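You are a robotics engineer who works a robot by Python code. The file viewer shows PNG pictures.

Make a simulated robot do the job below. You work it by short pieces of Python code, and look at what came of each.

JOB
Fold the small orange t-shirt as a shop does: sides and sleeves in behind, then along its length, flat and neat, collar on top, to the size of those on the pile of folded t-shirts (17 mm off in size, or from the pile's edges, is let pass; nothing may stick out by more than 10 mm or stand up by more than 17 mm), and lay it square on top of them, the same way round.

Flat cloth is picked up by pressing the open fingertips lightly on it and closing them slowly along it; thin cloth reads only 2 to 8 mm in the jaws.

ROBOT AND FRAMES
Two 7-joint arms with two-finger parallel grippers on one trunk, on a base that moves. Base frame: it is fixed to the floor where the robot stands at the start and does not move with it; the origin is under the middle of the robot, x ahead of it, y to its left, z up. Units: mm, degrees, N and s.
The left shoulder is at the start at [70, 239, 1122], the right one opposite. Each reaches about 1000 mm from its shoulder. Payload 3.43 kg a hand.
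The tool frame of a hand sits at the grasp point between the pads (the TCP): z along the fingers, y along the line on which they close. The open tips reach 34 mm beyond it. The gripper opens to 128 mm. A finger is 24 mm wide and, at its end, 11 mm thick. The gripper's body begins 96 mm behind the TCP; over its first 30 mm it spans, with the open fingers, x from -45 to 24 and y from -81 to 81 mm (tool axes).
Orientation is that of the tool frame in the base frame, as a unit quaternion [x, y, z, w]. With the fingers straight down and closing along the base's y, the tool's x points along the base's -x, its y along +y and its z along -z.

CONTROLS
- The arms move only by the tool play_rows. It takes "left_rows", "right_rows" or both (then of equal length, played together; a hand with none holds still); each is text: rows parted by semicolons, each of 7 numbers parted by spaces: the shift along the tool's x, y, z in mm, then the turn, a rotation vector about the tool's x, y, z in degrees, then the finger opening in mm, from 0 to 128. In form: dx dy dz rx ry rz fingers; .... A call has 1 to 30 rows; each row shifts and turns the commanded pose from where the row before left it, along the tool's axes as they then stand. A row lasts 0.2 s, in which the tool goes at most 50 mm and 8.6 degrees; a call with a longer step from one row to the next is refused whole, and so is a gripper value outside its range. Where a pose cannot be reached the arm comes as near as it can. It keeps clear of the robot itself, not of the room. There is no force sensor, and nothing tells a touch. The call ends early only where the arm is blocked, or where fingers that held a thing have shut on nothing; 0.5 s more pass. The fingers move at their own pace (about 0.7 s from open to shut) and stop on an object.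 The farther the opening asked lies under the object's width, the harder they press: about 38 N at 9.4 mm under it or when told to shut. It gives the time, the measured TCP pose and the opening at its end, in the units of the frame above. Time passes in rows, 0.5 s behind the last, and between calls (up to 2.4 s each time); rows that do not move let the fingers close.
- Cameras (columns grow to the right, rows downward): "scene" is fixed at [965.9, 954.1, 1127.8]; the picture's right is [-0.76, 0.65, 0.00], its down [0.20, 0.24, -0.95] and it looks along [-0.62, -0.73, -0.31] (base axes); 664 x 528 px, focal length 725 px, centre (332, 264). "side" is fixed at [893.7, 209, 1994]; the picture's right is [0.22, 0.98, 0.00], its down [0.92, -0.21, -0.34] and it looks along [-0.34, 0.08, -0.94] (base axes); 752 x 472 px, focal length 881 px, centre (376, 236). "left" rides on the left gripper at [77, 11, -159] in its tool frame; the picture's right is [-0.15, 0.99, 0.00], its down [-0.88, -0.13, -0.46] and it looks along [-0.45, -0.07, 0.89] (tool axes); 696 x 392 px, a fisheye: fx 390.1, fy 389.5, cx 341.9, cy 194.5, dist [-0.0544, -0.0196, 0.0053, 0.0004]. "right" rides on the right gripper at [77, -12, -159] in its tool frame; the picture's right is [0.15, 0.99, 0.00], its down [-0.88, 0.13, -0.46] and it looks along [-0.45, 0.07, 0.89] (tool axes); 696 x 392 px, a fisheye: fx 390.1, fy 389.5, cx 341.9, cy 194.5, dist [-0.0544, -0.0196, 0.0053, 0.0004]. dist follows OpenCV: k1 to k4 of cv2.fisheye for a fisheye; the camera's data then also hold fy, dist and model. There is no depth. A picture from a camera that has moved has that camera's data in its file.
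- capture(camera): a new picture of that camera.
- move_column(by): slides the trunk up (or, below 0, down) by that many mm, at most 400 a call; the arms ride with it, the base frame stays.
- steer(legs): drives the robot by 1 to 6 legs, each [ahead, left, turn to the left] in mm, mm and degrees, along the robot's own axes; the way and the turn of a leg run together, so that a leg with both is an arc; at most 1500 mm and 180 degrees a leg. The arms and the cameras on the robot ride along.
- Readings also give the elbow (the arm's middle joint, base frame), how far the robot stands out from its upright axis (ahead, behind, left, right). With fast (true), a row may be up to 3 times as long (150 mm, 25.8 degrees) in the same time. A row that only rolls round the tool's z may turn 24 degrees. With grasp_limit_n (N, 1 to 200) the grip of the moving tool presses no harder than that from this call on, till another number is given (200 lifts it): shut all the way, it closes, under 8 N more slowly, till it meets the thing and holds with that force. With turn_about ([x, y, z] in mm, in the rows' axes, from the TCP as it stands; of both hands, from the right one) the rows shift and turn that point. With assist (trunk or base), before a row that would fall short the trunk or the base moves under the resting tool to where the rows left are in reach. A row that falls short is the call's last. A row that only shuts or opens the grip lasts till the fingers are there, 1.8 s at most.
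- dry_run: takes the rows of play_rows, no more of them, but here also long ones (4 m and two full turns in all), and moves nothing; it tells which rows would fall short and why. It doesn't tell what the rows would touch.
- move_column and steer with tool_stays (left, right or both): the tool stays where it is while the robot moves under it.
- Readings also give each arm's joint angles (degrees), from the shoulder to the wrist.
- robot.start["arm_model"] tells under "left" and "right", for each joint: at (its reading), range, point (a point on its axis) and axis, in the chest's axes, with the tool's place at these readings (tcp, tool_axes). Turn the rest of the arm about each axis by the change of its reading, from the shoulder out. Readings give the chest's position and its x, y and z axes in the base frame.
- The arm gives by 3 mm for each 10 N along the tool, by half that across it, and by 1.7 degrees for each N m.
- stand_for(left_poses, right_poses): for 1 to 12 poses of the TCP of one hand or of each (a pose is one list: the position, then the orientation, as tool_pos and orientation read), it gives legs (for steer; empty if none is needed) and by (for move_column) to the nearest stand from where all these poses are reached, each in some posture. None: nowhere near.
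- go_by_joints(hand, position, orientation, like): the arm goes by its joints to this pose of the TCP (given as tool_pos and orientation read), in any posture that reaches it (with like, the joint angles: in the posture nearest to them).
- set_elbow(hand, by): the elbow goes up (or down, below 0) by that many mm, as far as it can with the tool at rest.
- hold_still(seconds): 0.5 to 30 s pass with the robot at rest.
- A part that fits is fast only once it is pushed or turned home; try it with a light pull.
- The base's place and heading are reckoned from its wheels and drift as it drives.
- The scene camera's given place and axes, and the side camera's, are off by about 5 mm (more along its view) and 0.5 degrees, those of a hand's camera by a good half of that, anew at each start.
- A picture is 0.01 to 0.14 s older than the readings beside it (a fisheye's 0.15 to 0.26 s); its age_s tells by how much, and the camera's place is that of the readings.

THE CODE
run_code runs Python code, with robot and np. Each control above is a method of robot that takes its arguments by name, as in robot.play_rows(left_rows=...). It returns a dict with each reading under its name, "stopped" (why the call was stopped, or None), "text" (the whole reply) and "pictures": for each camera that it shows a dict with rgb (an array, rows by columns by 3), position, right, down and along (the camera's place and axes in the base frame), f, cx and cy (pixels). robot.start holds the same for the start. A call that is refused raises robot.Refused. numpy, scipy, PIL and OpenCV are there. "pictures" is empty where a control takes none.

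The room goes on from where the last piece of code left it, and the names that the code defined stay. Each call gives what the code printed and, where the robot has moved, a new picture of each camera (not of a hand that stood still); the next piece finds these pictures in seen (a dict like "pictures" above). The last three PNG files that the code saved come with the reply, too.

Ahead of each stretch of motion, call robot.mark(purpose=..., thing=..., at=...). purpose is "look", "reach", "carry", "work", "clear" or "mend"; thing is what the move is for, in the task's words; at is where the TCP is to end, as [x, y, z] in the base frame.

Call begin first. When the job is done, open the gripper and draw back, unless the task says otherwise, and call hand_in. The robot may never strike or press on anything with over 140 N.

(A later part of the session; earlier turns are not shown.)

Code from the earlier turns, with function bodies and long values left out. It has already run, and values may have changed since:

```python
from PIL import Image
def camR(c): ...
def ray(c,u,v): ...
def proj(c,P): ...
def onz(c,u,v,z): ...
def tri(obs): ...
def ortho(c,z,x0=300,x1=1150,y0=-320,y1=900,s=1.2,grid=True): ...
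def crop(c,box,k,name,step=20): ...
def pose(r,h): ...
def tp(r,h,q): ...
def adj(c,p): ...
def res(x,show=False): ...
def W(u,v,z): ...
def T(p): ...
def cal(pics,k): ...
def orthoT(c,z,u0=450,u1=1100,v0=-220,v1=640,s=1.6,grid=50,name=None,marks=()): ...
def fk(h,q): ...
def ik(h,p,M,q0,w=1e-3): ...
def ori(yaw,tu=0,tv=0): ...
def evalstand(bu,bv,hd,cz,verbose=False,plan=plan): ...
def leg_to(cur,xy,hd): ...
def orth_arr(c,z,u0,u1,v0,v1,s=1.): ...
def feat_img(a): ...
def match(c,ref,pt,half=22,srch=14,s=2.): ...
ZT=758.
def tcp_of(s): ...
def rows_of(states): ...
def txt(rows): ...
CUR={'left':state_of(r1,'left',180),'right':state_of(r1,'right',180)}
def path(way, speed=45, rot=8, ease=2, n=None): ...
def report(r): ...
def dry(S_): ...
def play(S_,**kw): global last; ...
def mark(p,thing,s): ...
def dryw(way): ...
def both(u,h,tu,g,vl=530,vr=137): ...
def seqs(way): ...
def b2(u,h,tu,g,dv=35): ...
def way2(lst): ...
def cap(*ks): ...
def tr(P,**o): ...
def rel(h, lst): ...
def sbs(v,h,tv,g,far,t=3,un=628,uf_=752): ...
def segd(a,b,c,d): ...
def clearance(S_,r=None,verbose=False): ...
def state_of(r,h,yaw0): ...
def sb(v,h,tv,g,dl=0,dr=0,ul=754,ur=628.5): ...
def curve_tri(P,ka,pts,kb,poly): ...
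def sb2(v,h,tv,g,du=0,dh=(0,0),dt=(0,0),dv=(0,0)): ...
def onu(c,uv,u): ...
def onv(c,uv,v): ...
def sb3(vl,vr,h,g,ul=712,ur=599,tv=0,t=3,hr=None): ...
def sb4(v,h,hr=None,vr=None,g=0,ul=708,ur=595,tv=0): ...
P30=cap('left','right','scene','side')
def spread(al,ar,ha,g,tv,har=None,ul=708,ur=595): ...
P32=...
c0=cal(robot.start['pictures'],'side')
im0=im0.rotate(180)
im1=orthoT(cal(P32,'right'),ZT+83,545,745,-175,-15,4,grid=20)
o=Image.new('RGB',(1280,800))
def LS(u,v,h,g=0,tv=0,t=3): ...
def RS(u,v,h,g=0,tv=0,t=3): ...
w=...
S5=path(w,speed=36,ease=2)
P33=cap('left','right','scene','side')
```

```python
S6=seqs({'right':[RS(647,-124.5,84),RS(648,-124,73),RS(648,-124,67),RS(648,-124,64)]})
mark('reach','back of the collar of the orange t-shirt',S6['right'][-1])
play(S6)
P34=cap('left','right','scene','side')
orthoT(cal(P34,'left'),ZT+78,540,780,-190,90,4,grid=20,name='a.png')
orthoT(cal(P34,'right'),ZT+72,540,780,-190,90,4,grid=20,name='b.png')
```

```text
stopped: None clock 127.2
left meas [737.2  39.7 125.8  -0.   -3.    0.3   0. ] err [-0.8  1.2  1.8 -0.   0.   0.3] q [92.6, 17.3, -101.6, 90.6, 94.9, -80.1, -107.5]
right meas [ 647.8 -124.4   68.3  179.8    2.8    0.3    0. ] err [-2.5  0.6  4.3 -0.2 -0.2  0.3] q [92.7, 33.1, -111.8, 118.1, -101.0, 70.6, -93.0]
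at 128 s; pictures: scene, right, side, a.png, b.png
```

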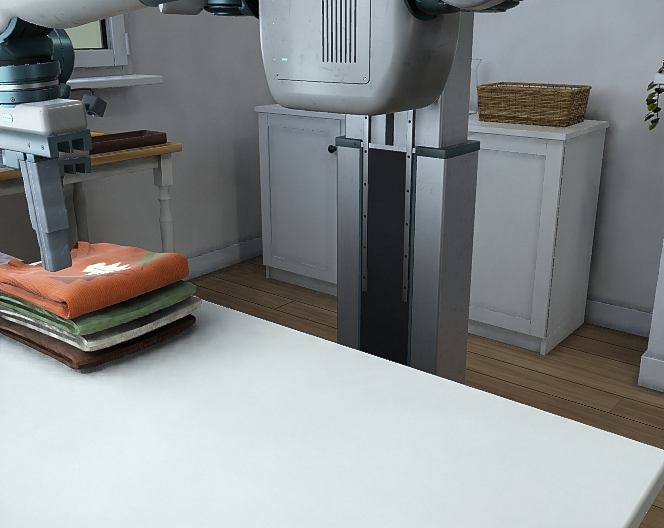

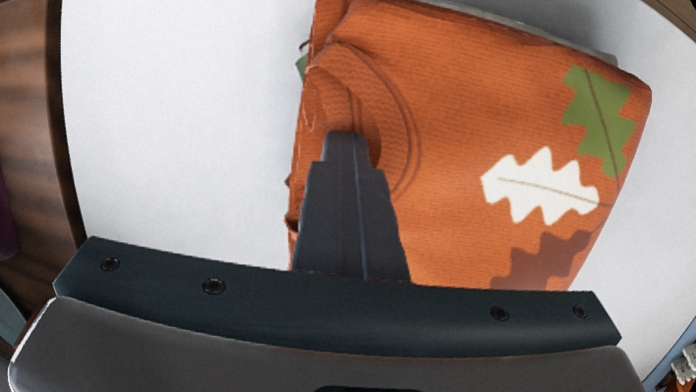

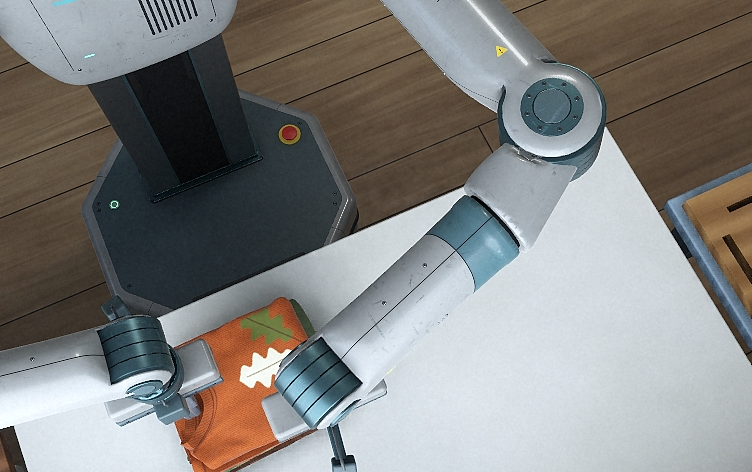

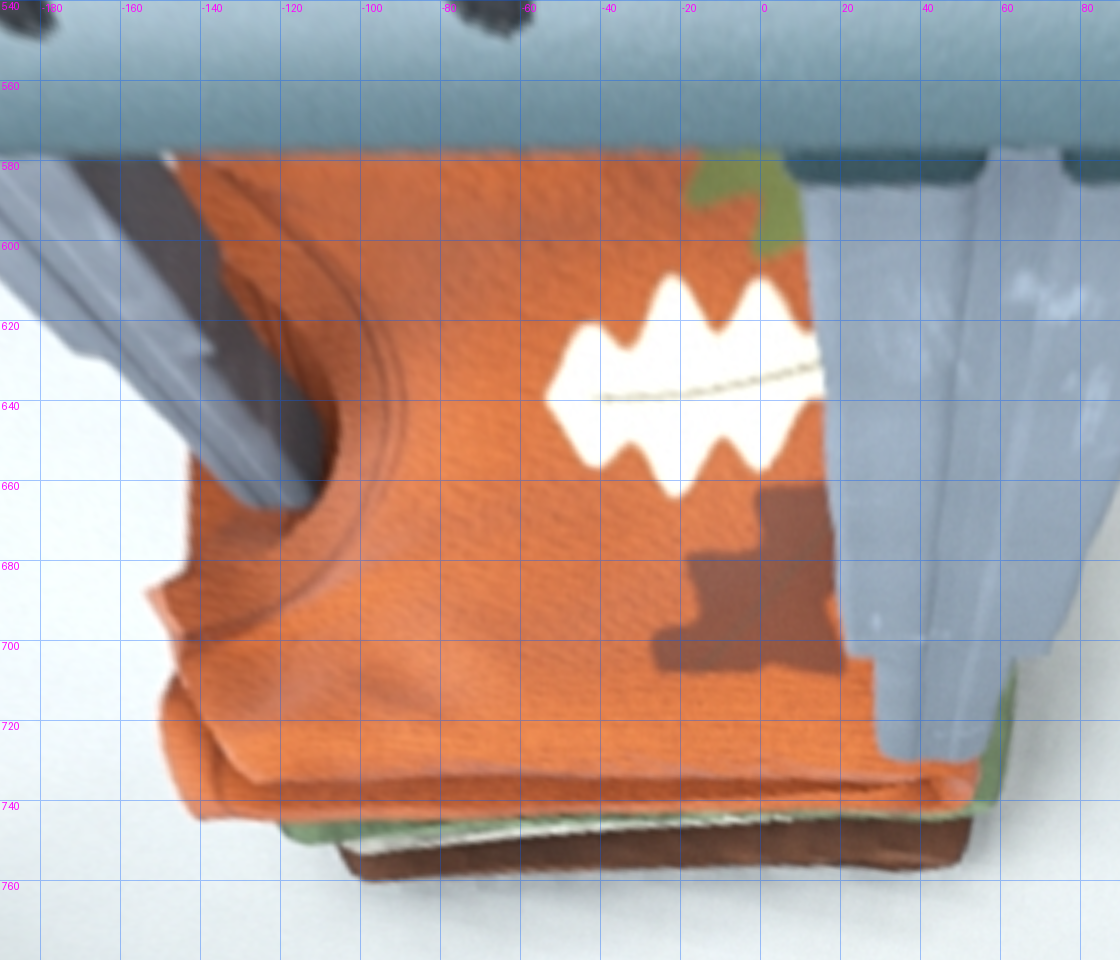

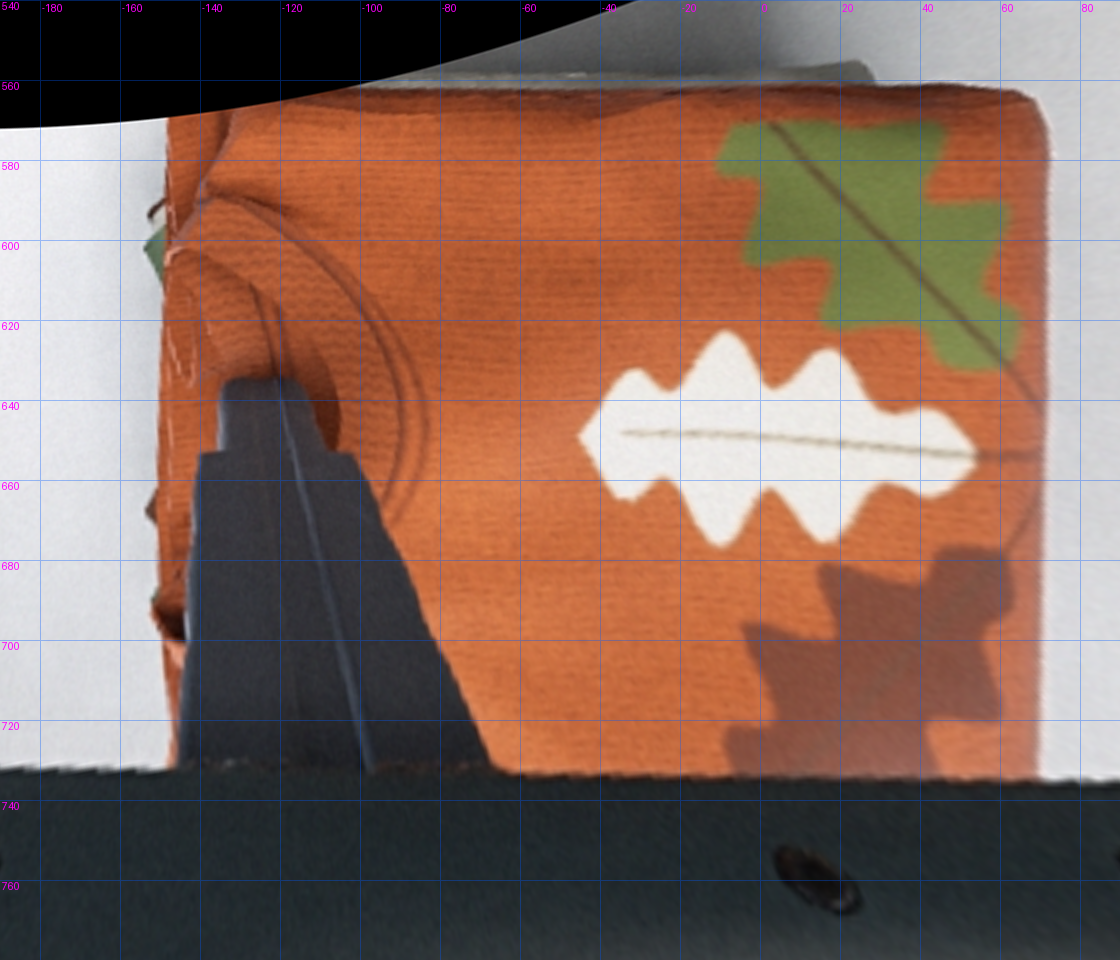

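```python
S7=seqs({'right':[RS(648,-124,67),RS(648,-125,68.3),RS(648,-128,68.3),RS(648,-131.5,68.2),RS(648,-134.5,68.1)]})
mark('work','back of the collar of the orange t-shirt (draw it out flat)',S7['right'][-1])
play(S7)
P35=cap('left','right','scene','side')
orthoT(cal(P35,'left'),ZT+78,540,780,-190,90,4,grid=20,name='a.png')
orthoT(cal(P35,'right'),ZT+72,540,780,-190,90,4,grid=20,name='b.png')
crop(P35['scene'],(0,200,240,380),5,'c.png',20)
```

```text
stopped: None clock 128.9
left meas [738.1  40.3 125.4  -0.   -3.    0.3   0. ] err [ 0.1  1.8  1.4 -0.   0.   0.3] q [92.6, 17.3, -101.6, 90.6, 95.0, -80.2, -107.5]
right meas [ 648.1 -134.4   68.8  179.8    2.8    0.4    0. ] err [-2.2  1.1  0.7 -0.2 -0.2  0.4] q [92.9, 34.7, -111.9, 118.6, -101.0, 70.5, -94.0]
at 129 s; pictures: scene, right, side, a.png, b.png, c.png
```

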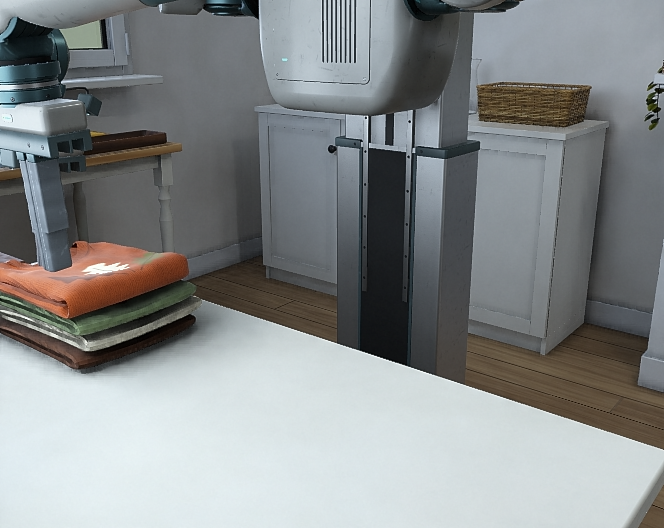

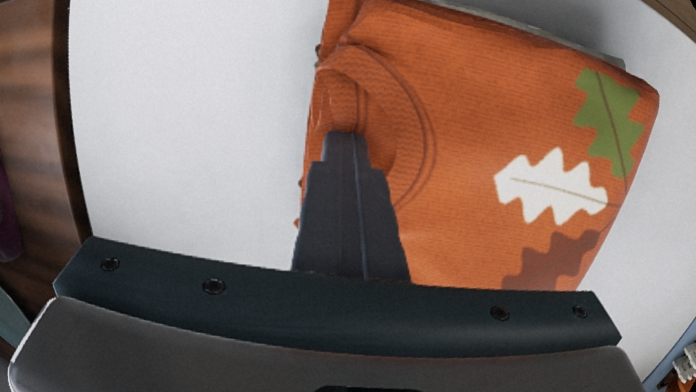

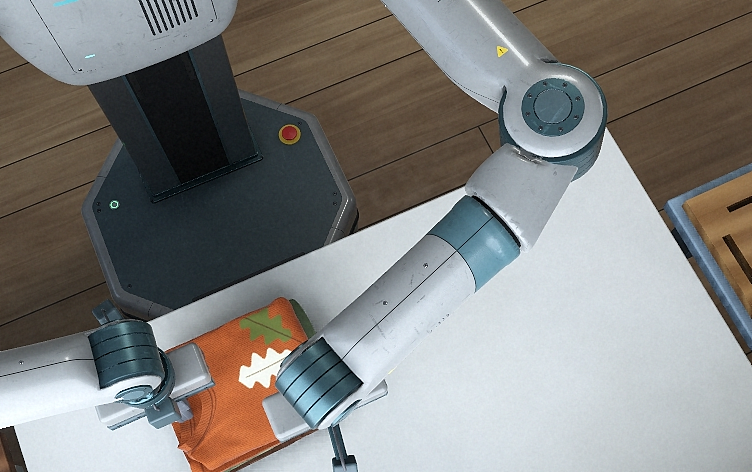

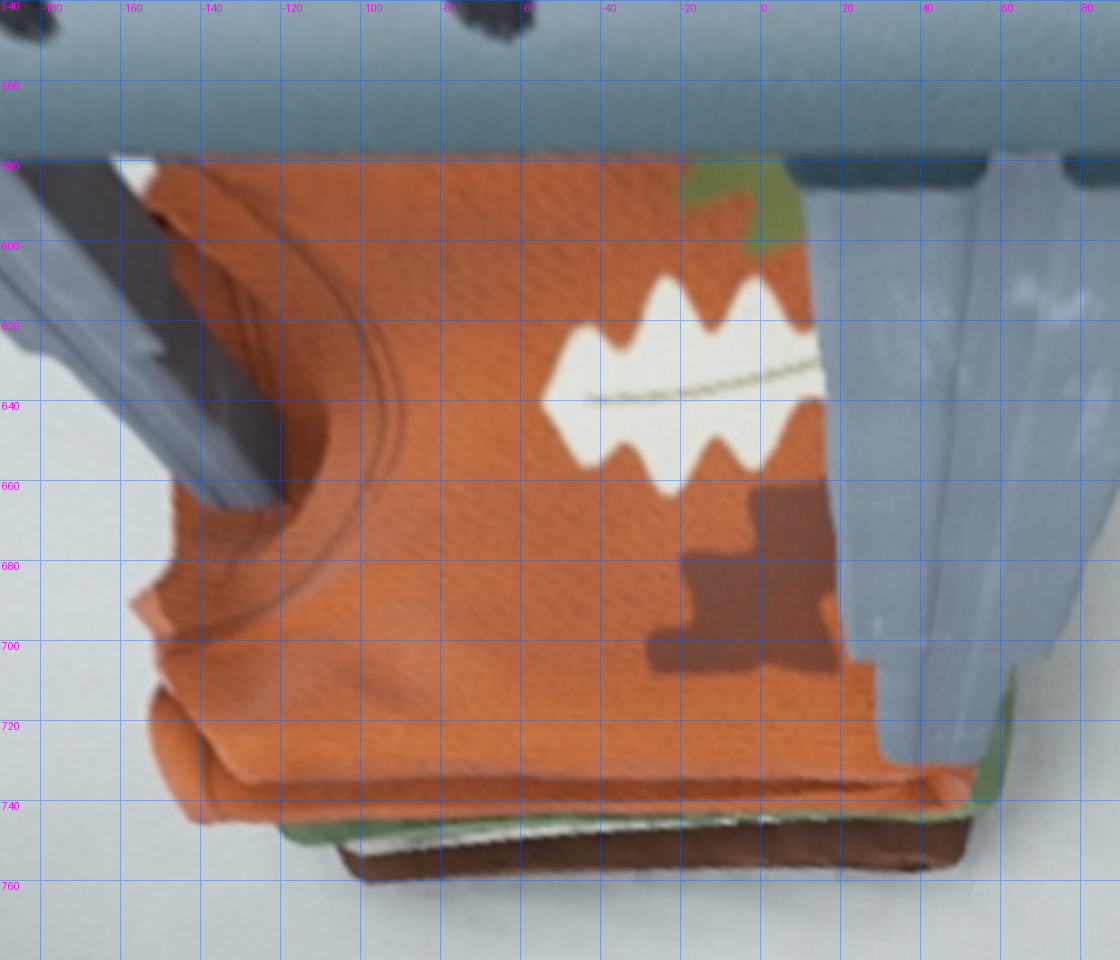

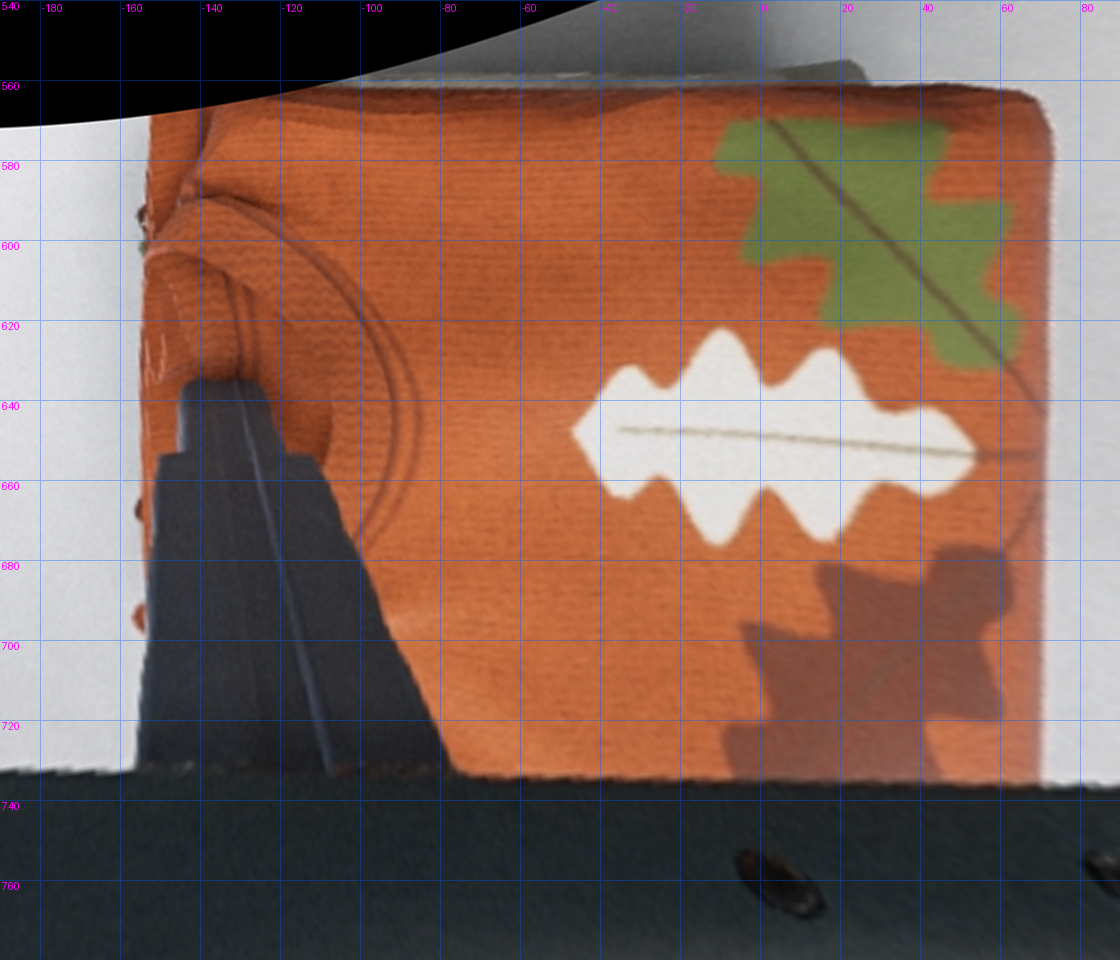

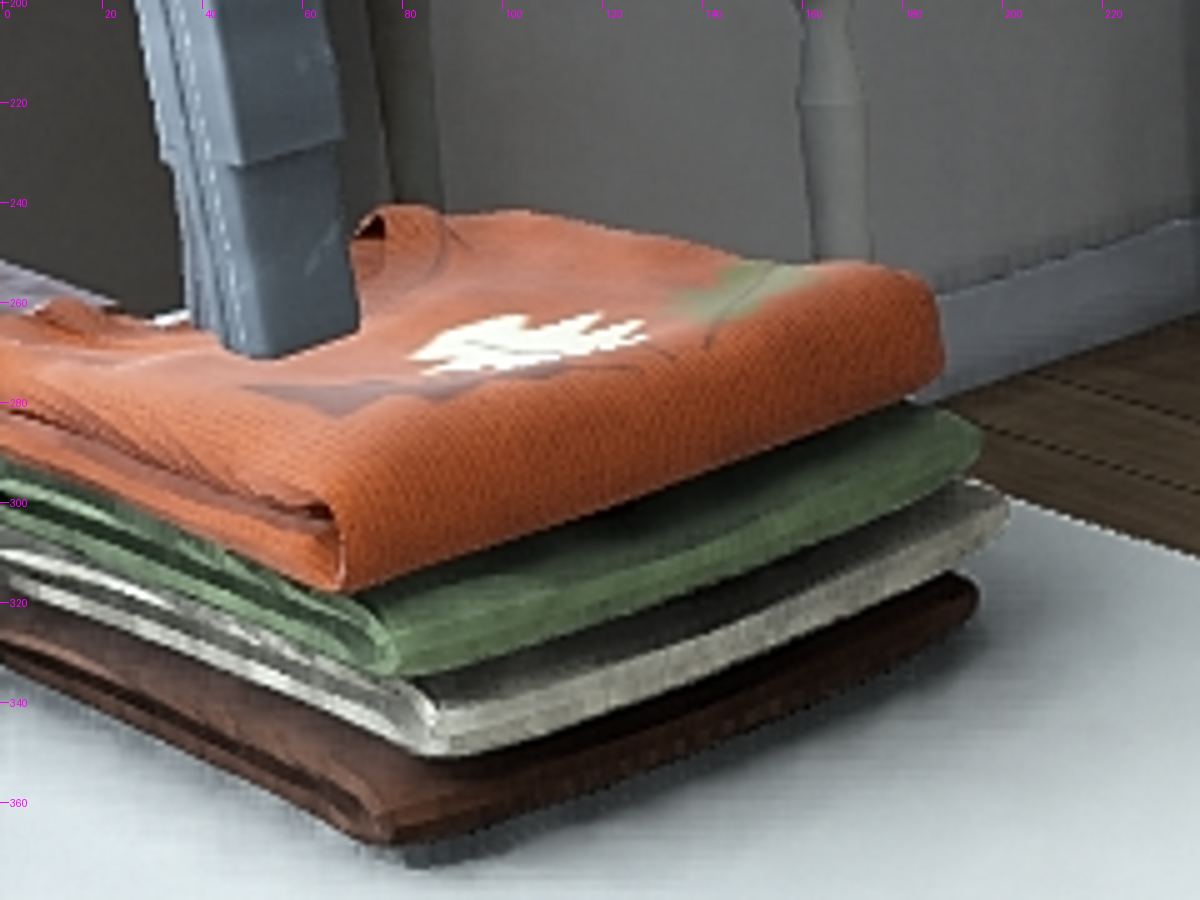

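```python
S8=seqs({'right':[RS(648,-136.5,68.3),RS(648,-139.5,68.2),RS(648,-141.5,68.0)]})
mark('work','back of the collar of the orange t-shirt (draw it out flat)',S8['right'][-1])
play(S8)
P36=cap('left','right','scene','side')
orthoT(cal(P36,'left'),ZT+78,540,780,-190,90,4,grid=20,name='a.png')
orthoT(cal(P36,'right'),ZT+72,540,780,-190,90,4,grid=20,name='b.png')
orthoT(cal(P36,'side'),ZT+75,540,780,-190,90,4,grid=20,name='c.png')
```

```text
stopped: None clock 130.4
left meas [738.1  40.3 125.3  -0.   -3.    0.3   0. ] err [ 0.1  1.8  1.3 -0.   0.   0.3] q [92.6, 17.3, -101.6, 90.6, 95.0, -80.2, -107.5]
right meas [ 648.2 -141.5   68.6  179.7    2.8    0.4    0. ] err [-2.1  1.   0.6 -0.3 -0.2  0.4] q [92.9, 35.6, -112.1, 118.8, -101.1, 70.4, -94.6]
at 131 s; pictures: scene, right, side, a.png, b.png, c.png
```

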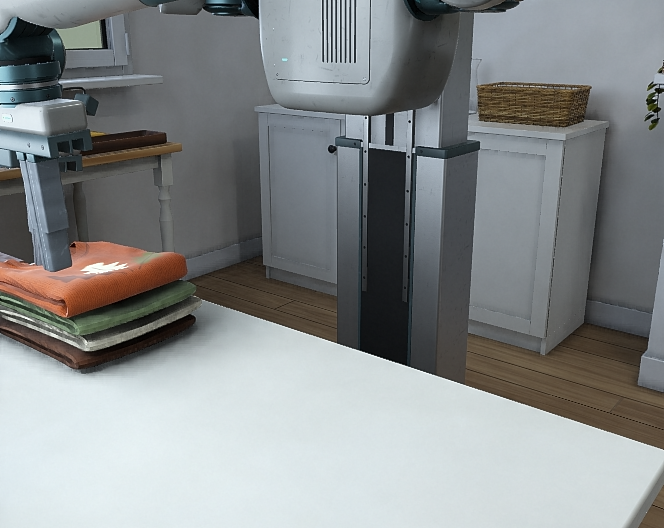

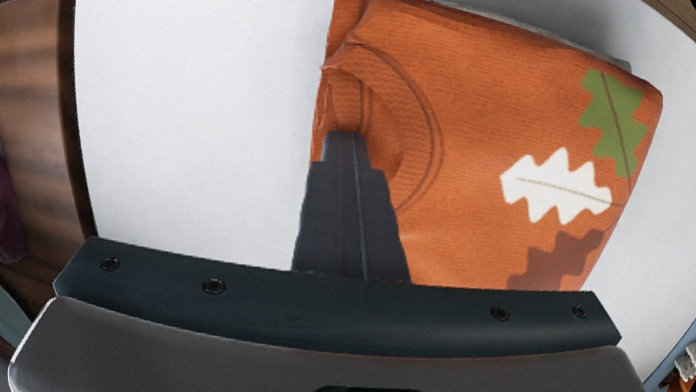

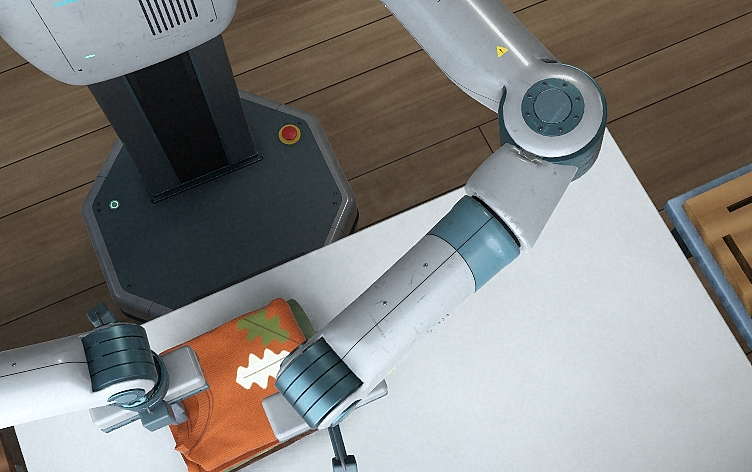

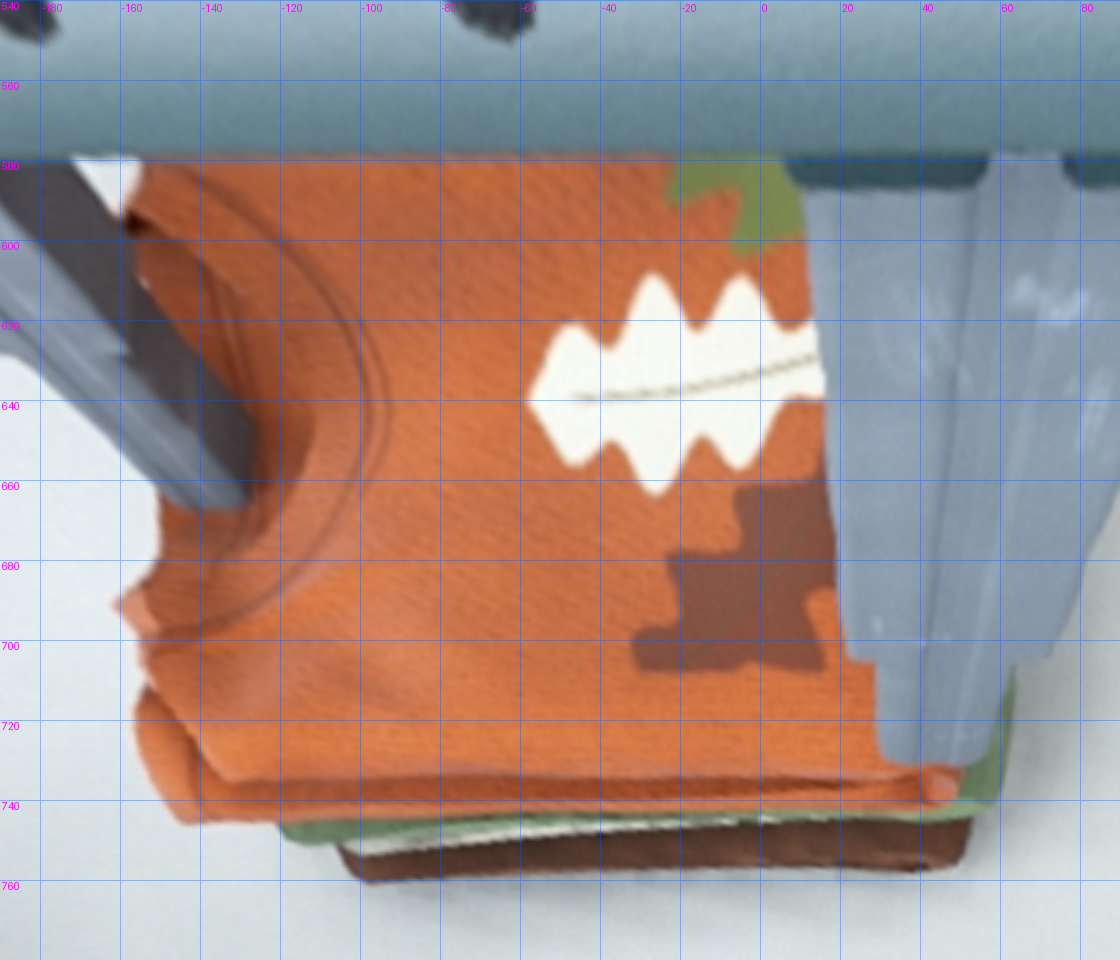

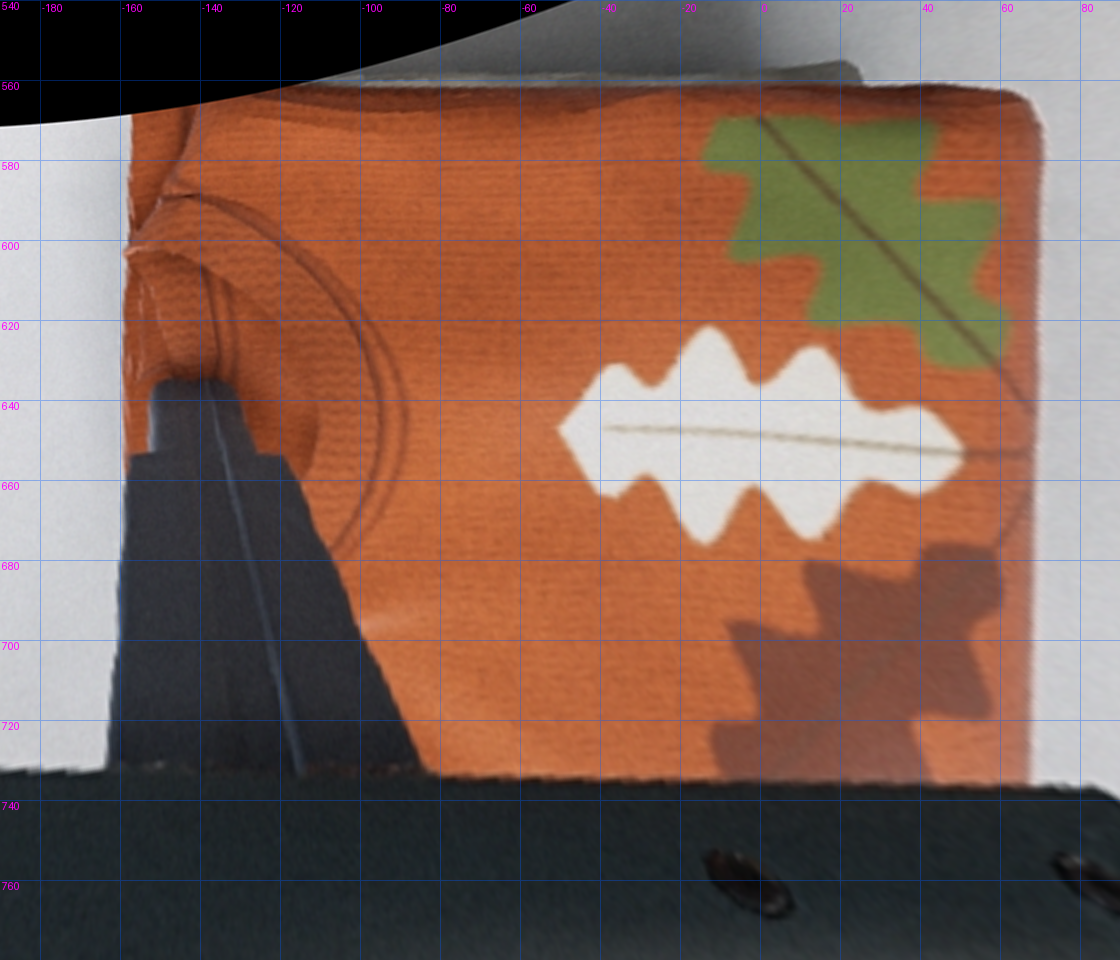

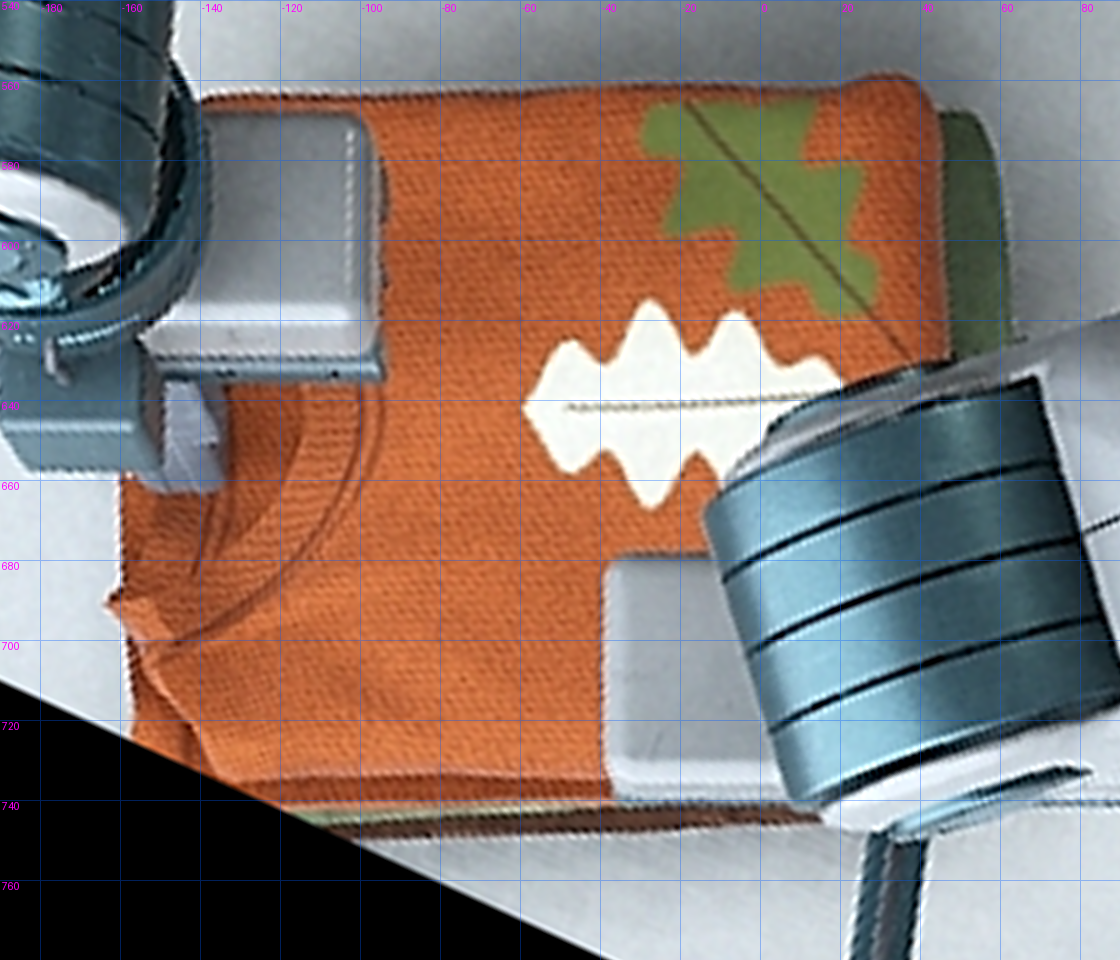

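```python
w={'left':[LS(738,40,124),LS(736,38,123),LS(726,34,120),LS(712,29,114),LS(708,28,104)],
   'right':[RS(648,-141,92),RS(630,-115,112),RS(603,-45,118),RS(596,18,114),RS(595,28,104)]}
S9=path(w,speed=34,ease=2); print(len(S9['left'])-1,clearance(S9))
dn=[sb4(29,96),sb4(31,90),sb4(33,85),sb4(35,82),sb4(36,80)]
for h,i in (('left',0),('right',1)): S9[h]=np.vstack([S9[h],[d[i] for d in dn]])
rr=dry(S9)
if 'every row' in rr['text'] and clearance(S9).min()>-5:
    mark('work','fold of the orange t-shirt (press it flat)',dn[-1][0])
    play(S9)
    P37=cap('left','right','scene','side')
    orthoT(cal(P37,'left'),ZT+80,540,780,-190,90,4,grid=20,name='a.png')
    orthoT(cal(P37,'right'),ZT+80,540,780,-190,90,4,grid=20,name='b.png')
    crop(P37['scene'],(0,200,240,380),5,'c.png',20)
```

```text
9 [74. 70. 64. 64. 53. 39. 24. 11.  5.  3.]
every row is in reach
stopped: None clock 137.1
left meas [707.7  36.   80.5  -0.   -3.    0.2   0. ] err [-0.3  1.5  0.5 -0.   0.   0.2] q [89.6, 17.5, -104.0, 95.4, 90.9, -76.8, -102.4]
right meas [595.4  34.9  80.4 179.8   2.9   0.1   0. ] err [-1.9 -0.1  0.4 -0.2 -0.1  0.1] q [92.1, 11.6, -108.0, 115.5, -99.0, 73.9, -74.5]
at 137 s; pictures: scene, right, left, side, a.png, b.png, c.png
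```

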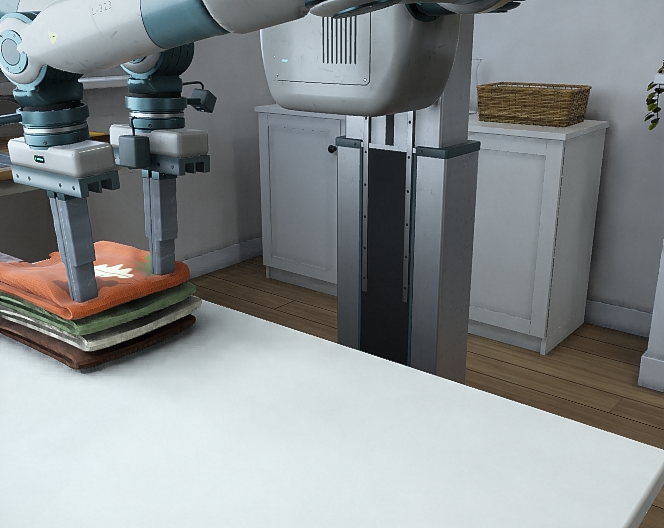

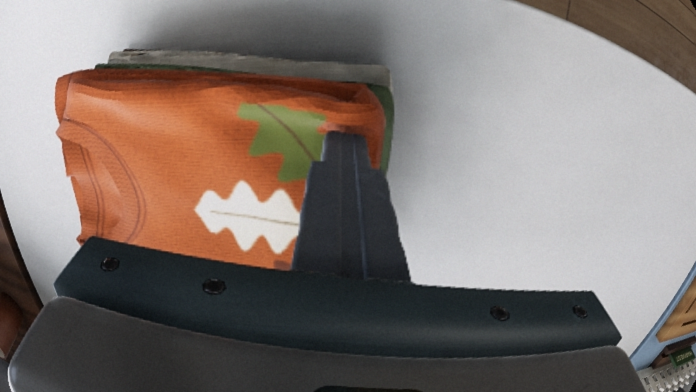

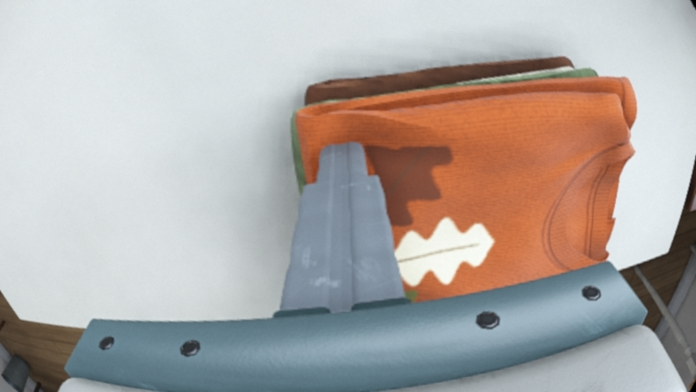

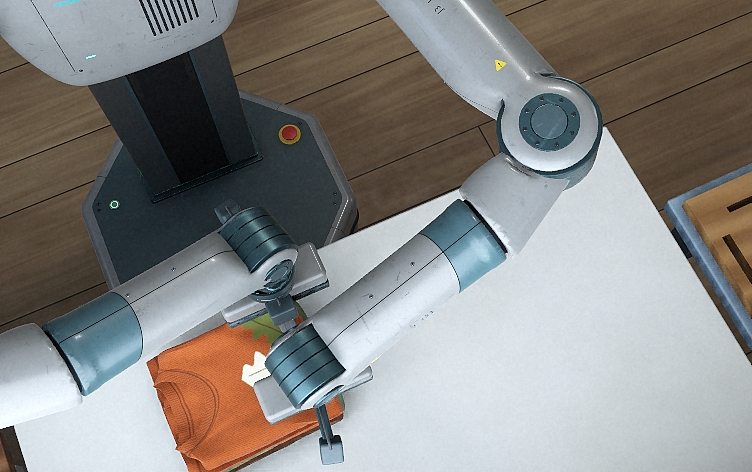

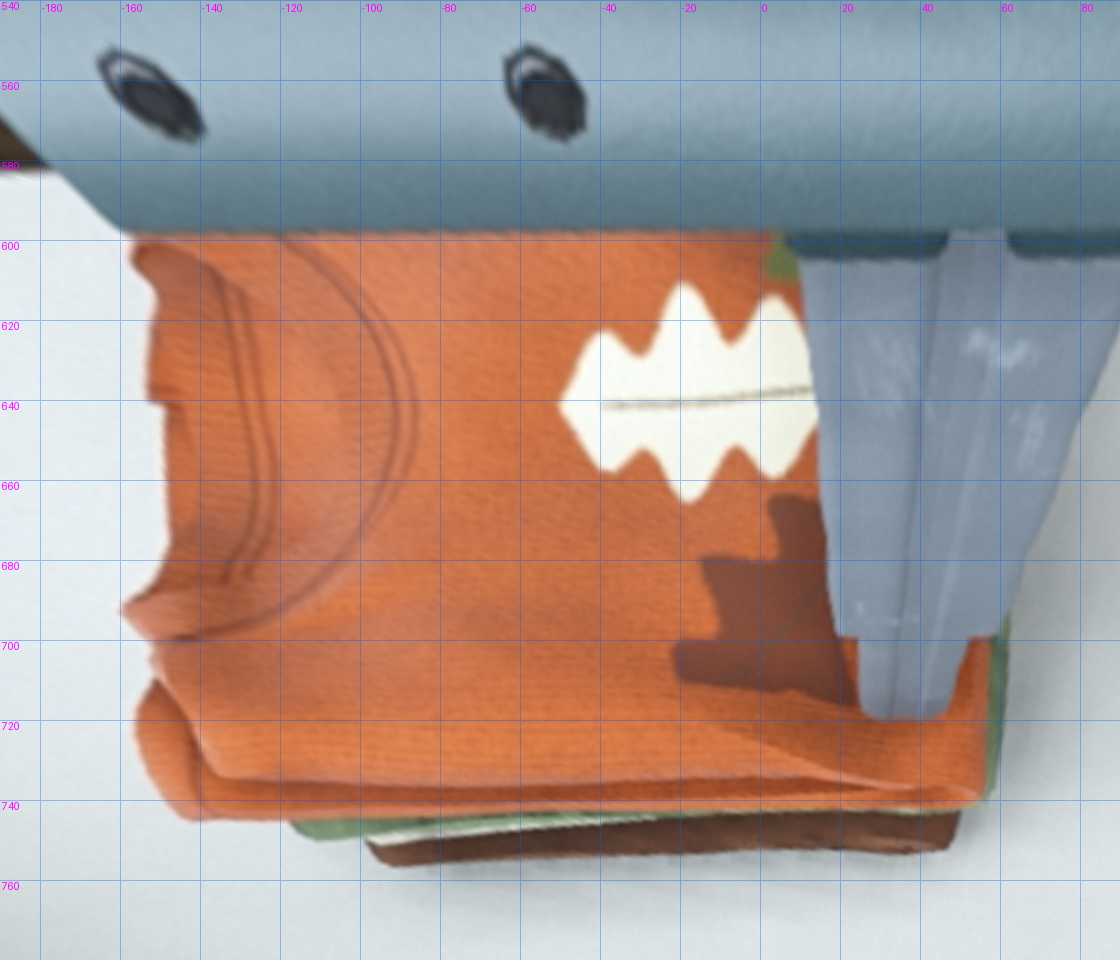

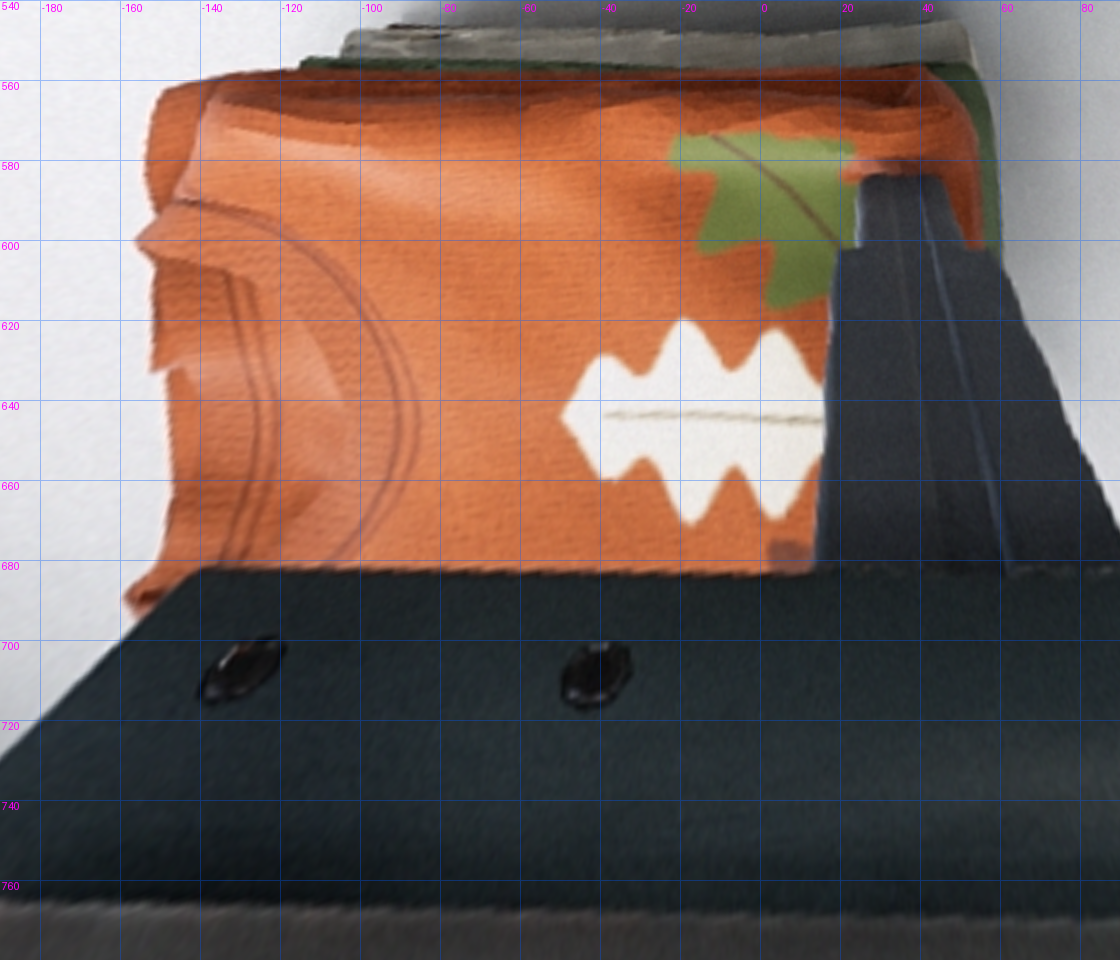

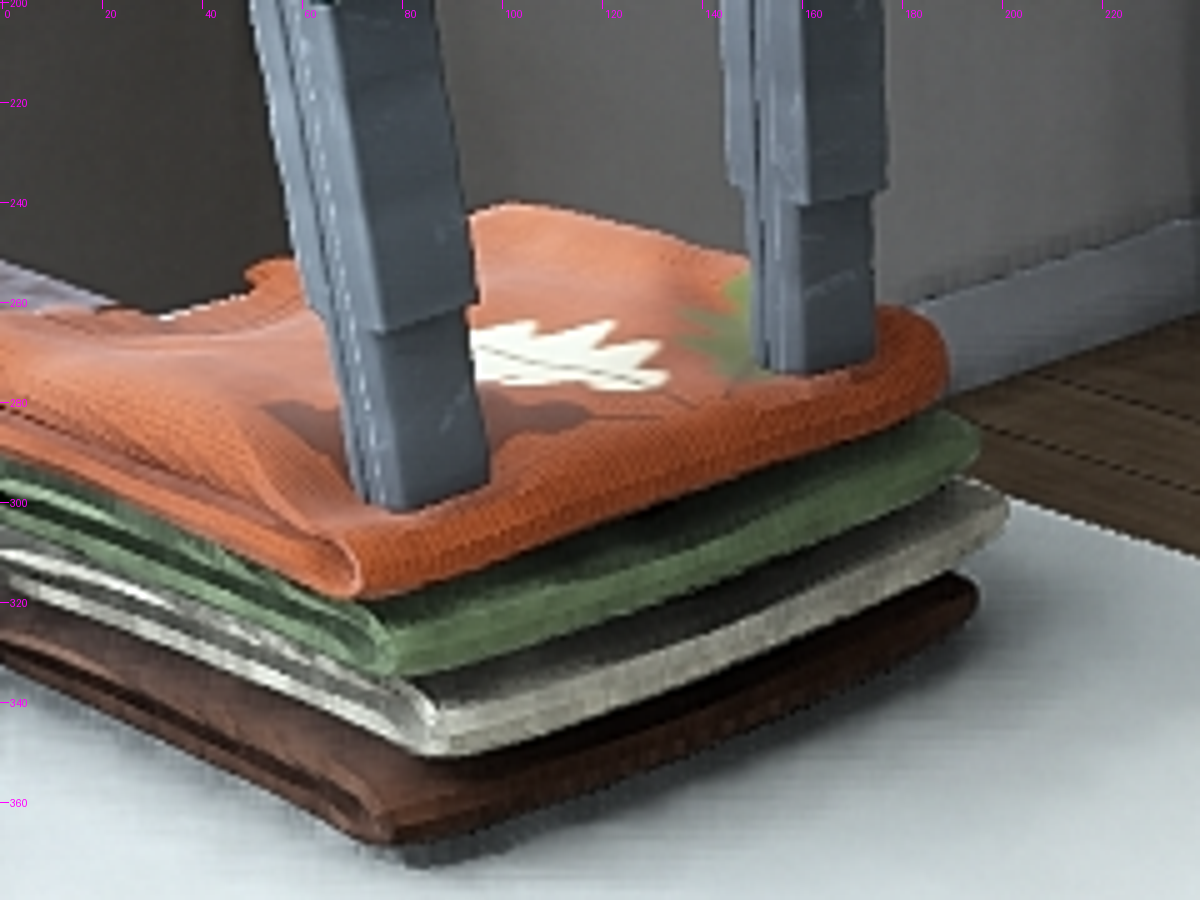

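```python
dn=[sb4(36.3,77),sb4(36.5,74.5),sb4(36.5,72.5),sb4(38,72),sb4(40,72),sb4(41.5,72)]
S10=seqs(way2(dn))
mark('work','fold of the orange t-shirt (press it flat)',dn[-1][0])
play(S10)
P38=cap('left','right','scene','side')
orthoT(cal(P38,'left'),ZT+78,540,780,-190,90,4,grid=20,name='a.png')
orthoT(cal(P38,'side'),ZT+75,540,780,-190,90,4,grid=20,name='b.png')
crop(P38['scene'],(0,200,240,380),5,'c.png',20)
```

```text
stopped: None clock 139.1
left meas [707.8  39.2  75.1  -0.   -2.9  -0.    0. ] err [-0.2 -0.8  3.1 -0.   0.1 -0. ] q [88.9, 18.0, -104.2, 95.4, 90.2, -76.2, -102.7]
right meas [595.7  38.7  73.6 179.8   2.8  -0.1   0. ] err [-1.6 -1.8  1.6 -0.2 -0.2 -0.1] q [91.7, 10.6, -108.9, 114.4, -99.4, 73.2, -74.4]
at 139 s; pictures: scene, right, left, side, a.png, b.png, c.png
```

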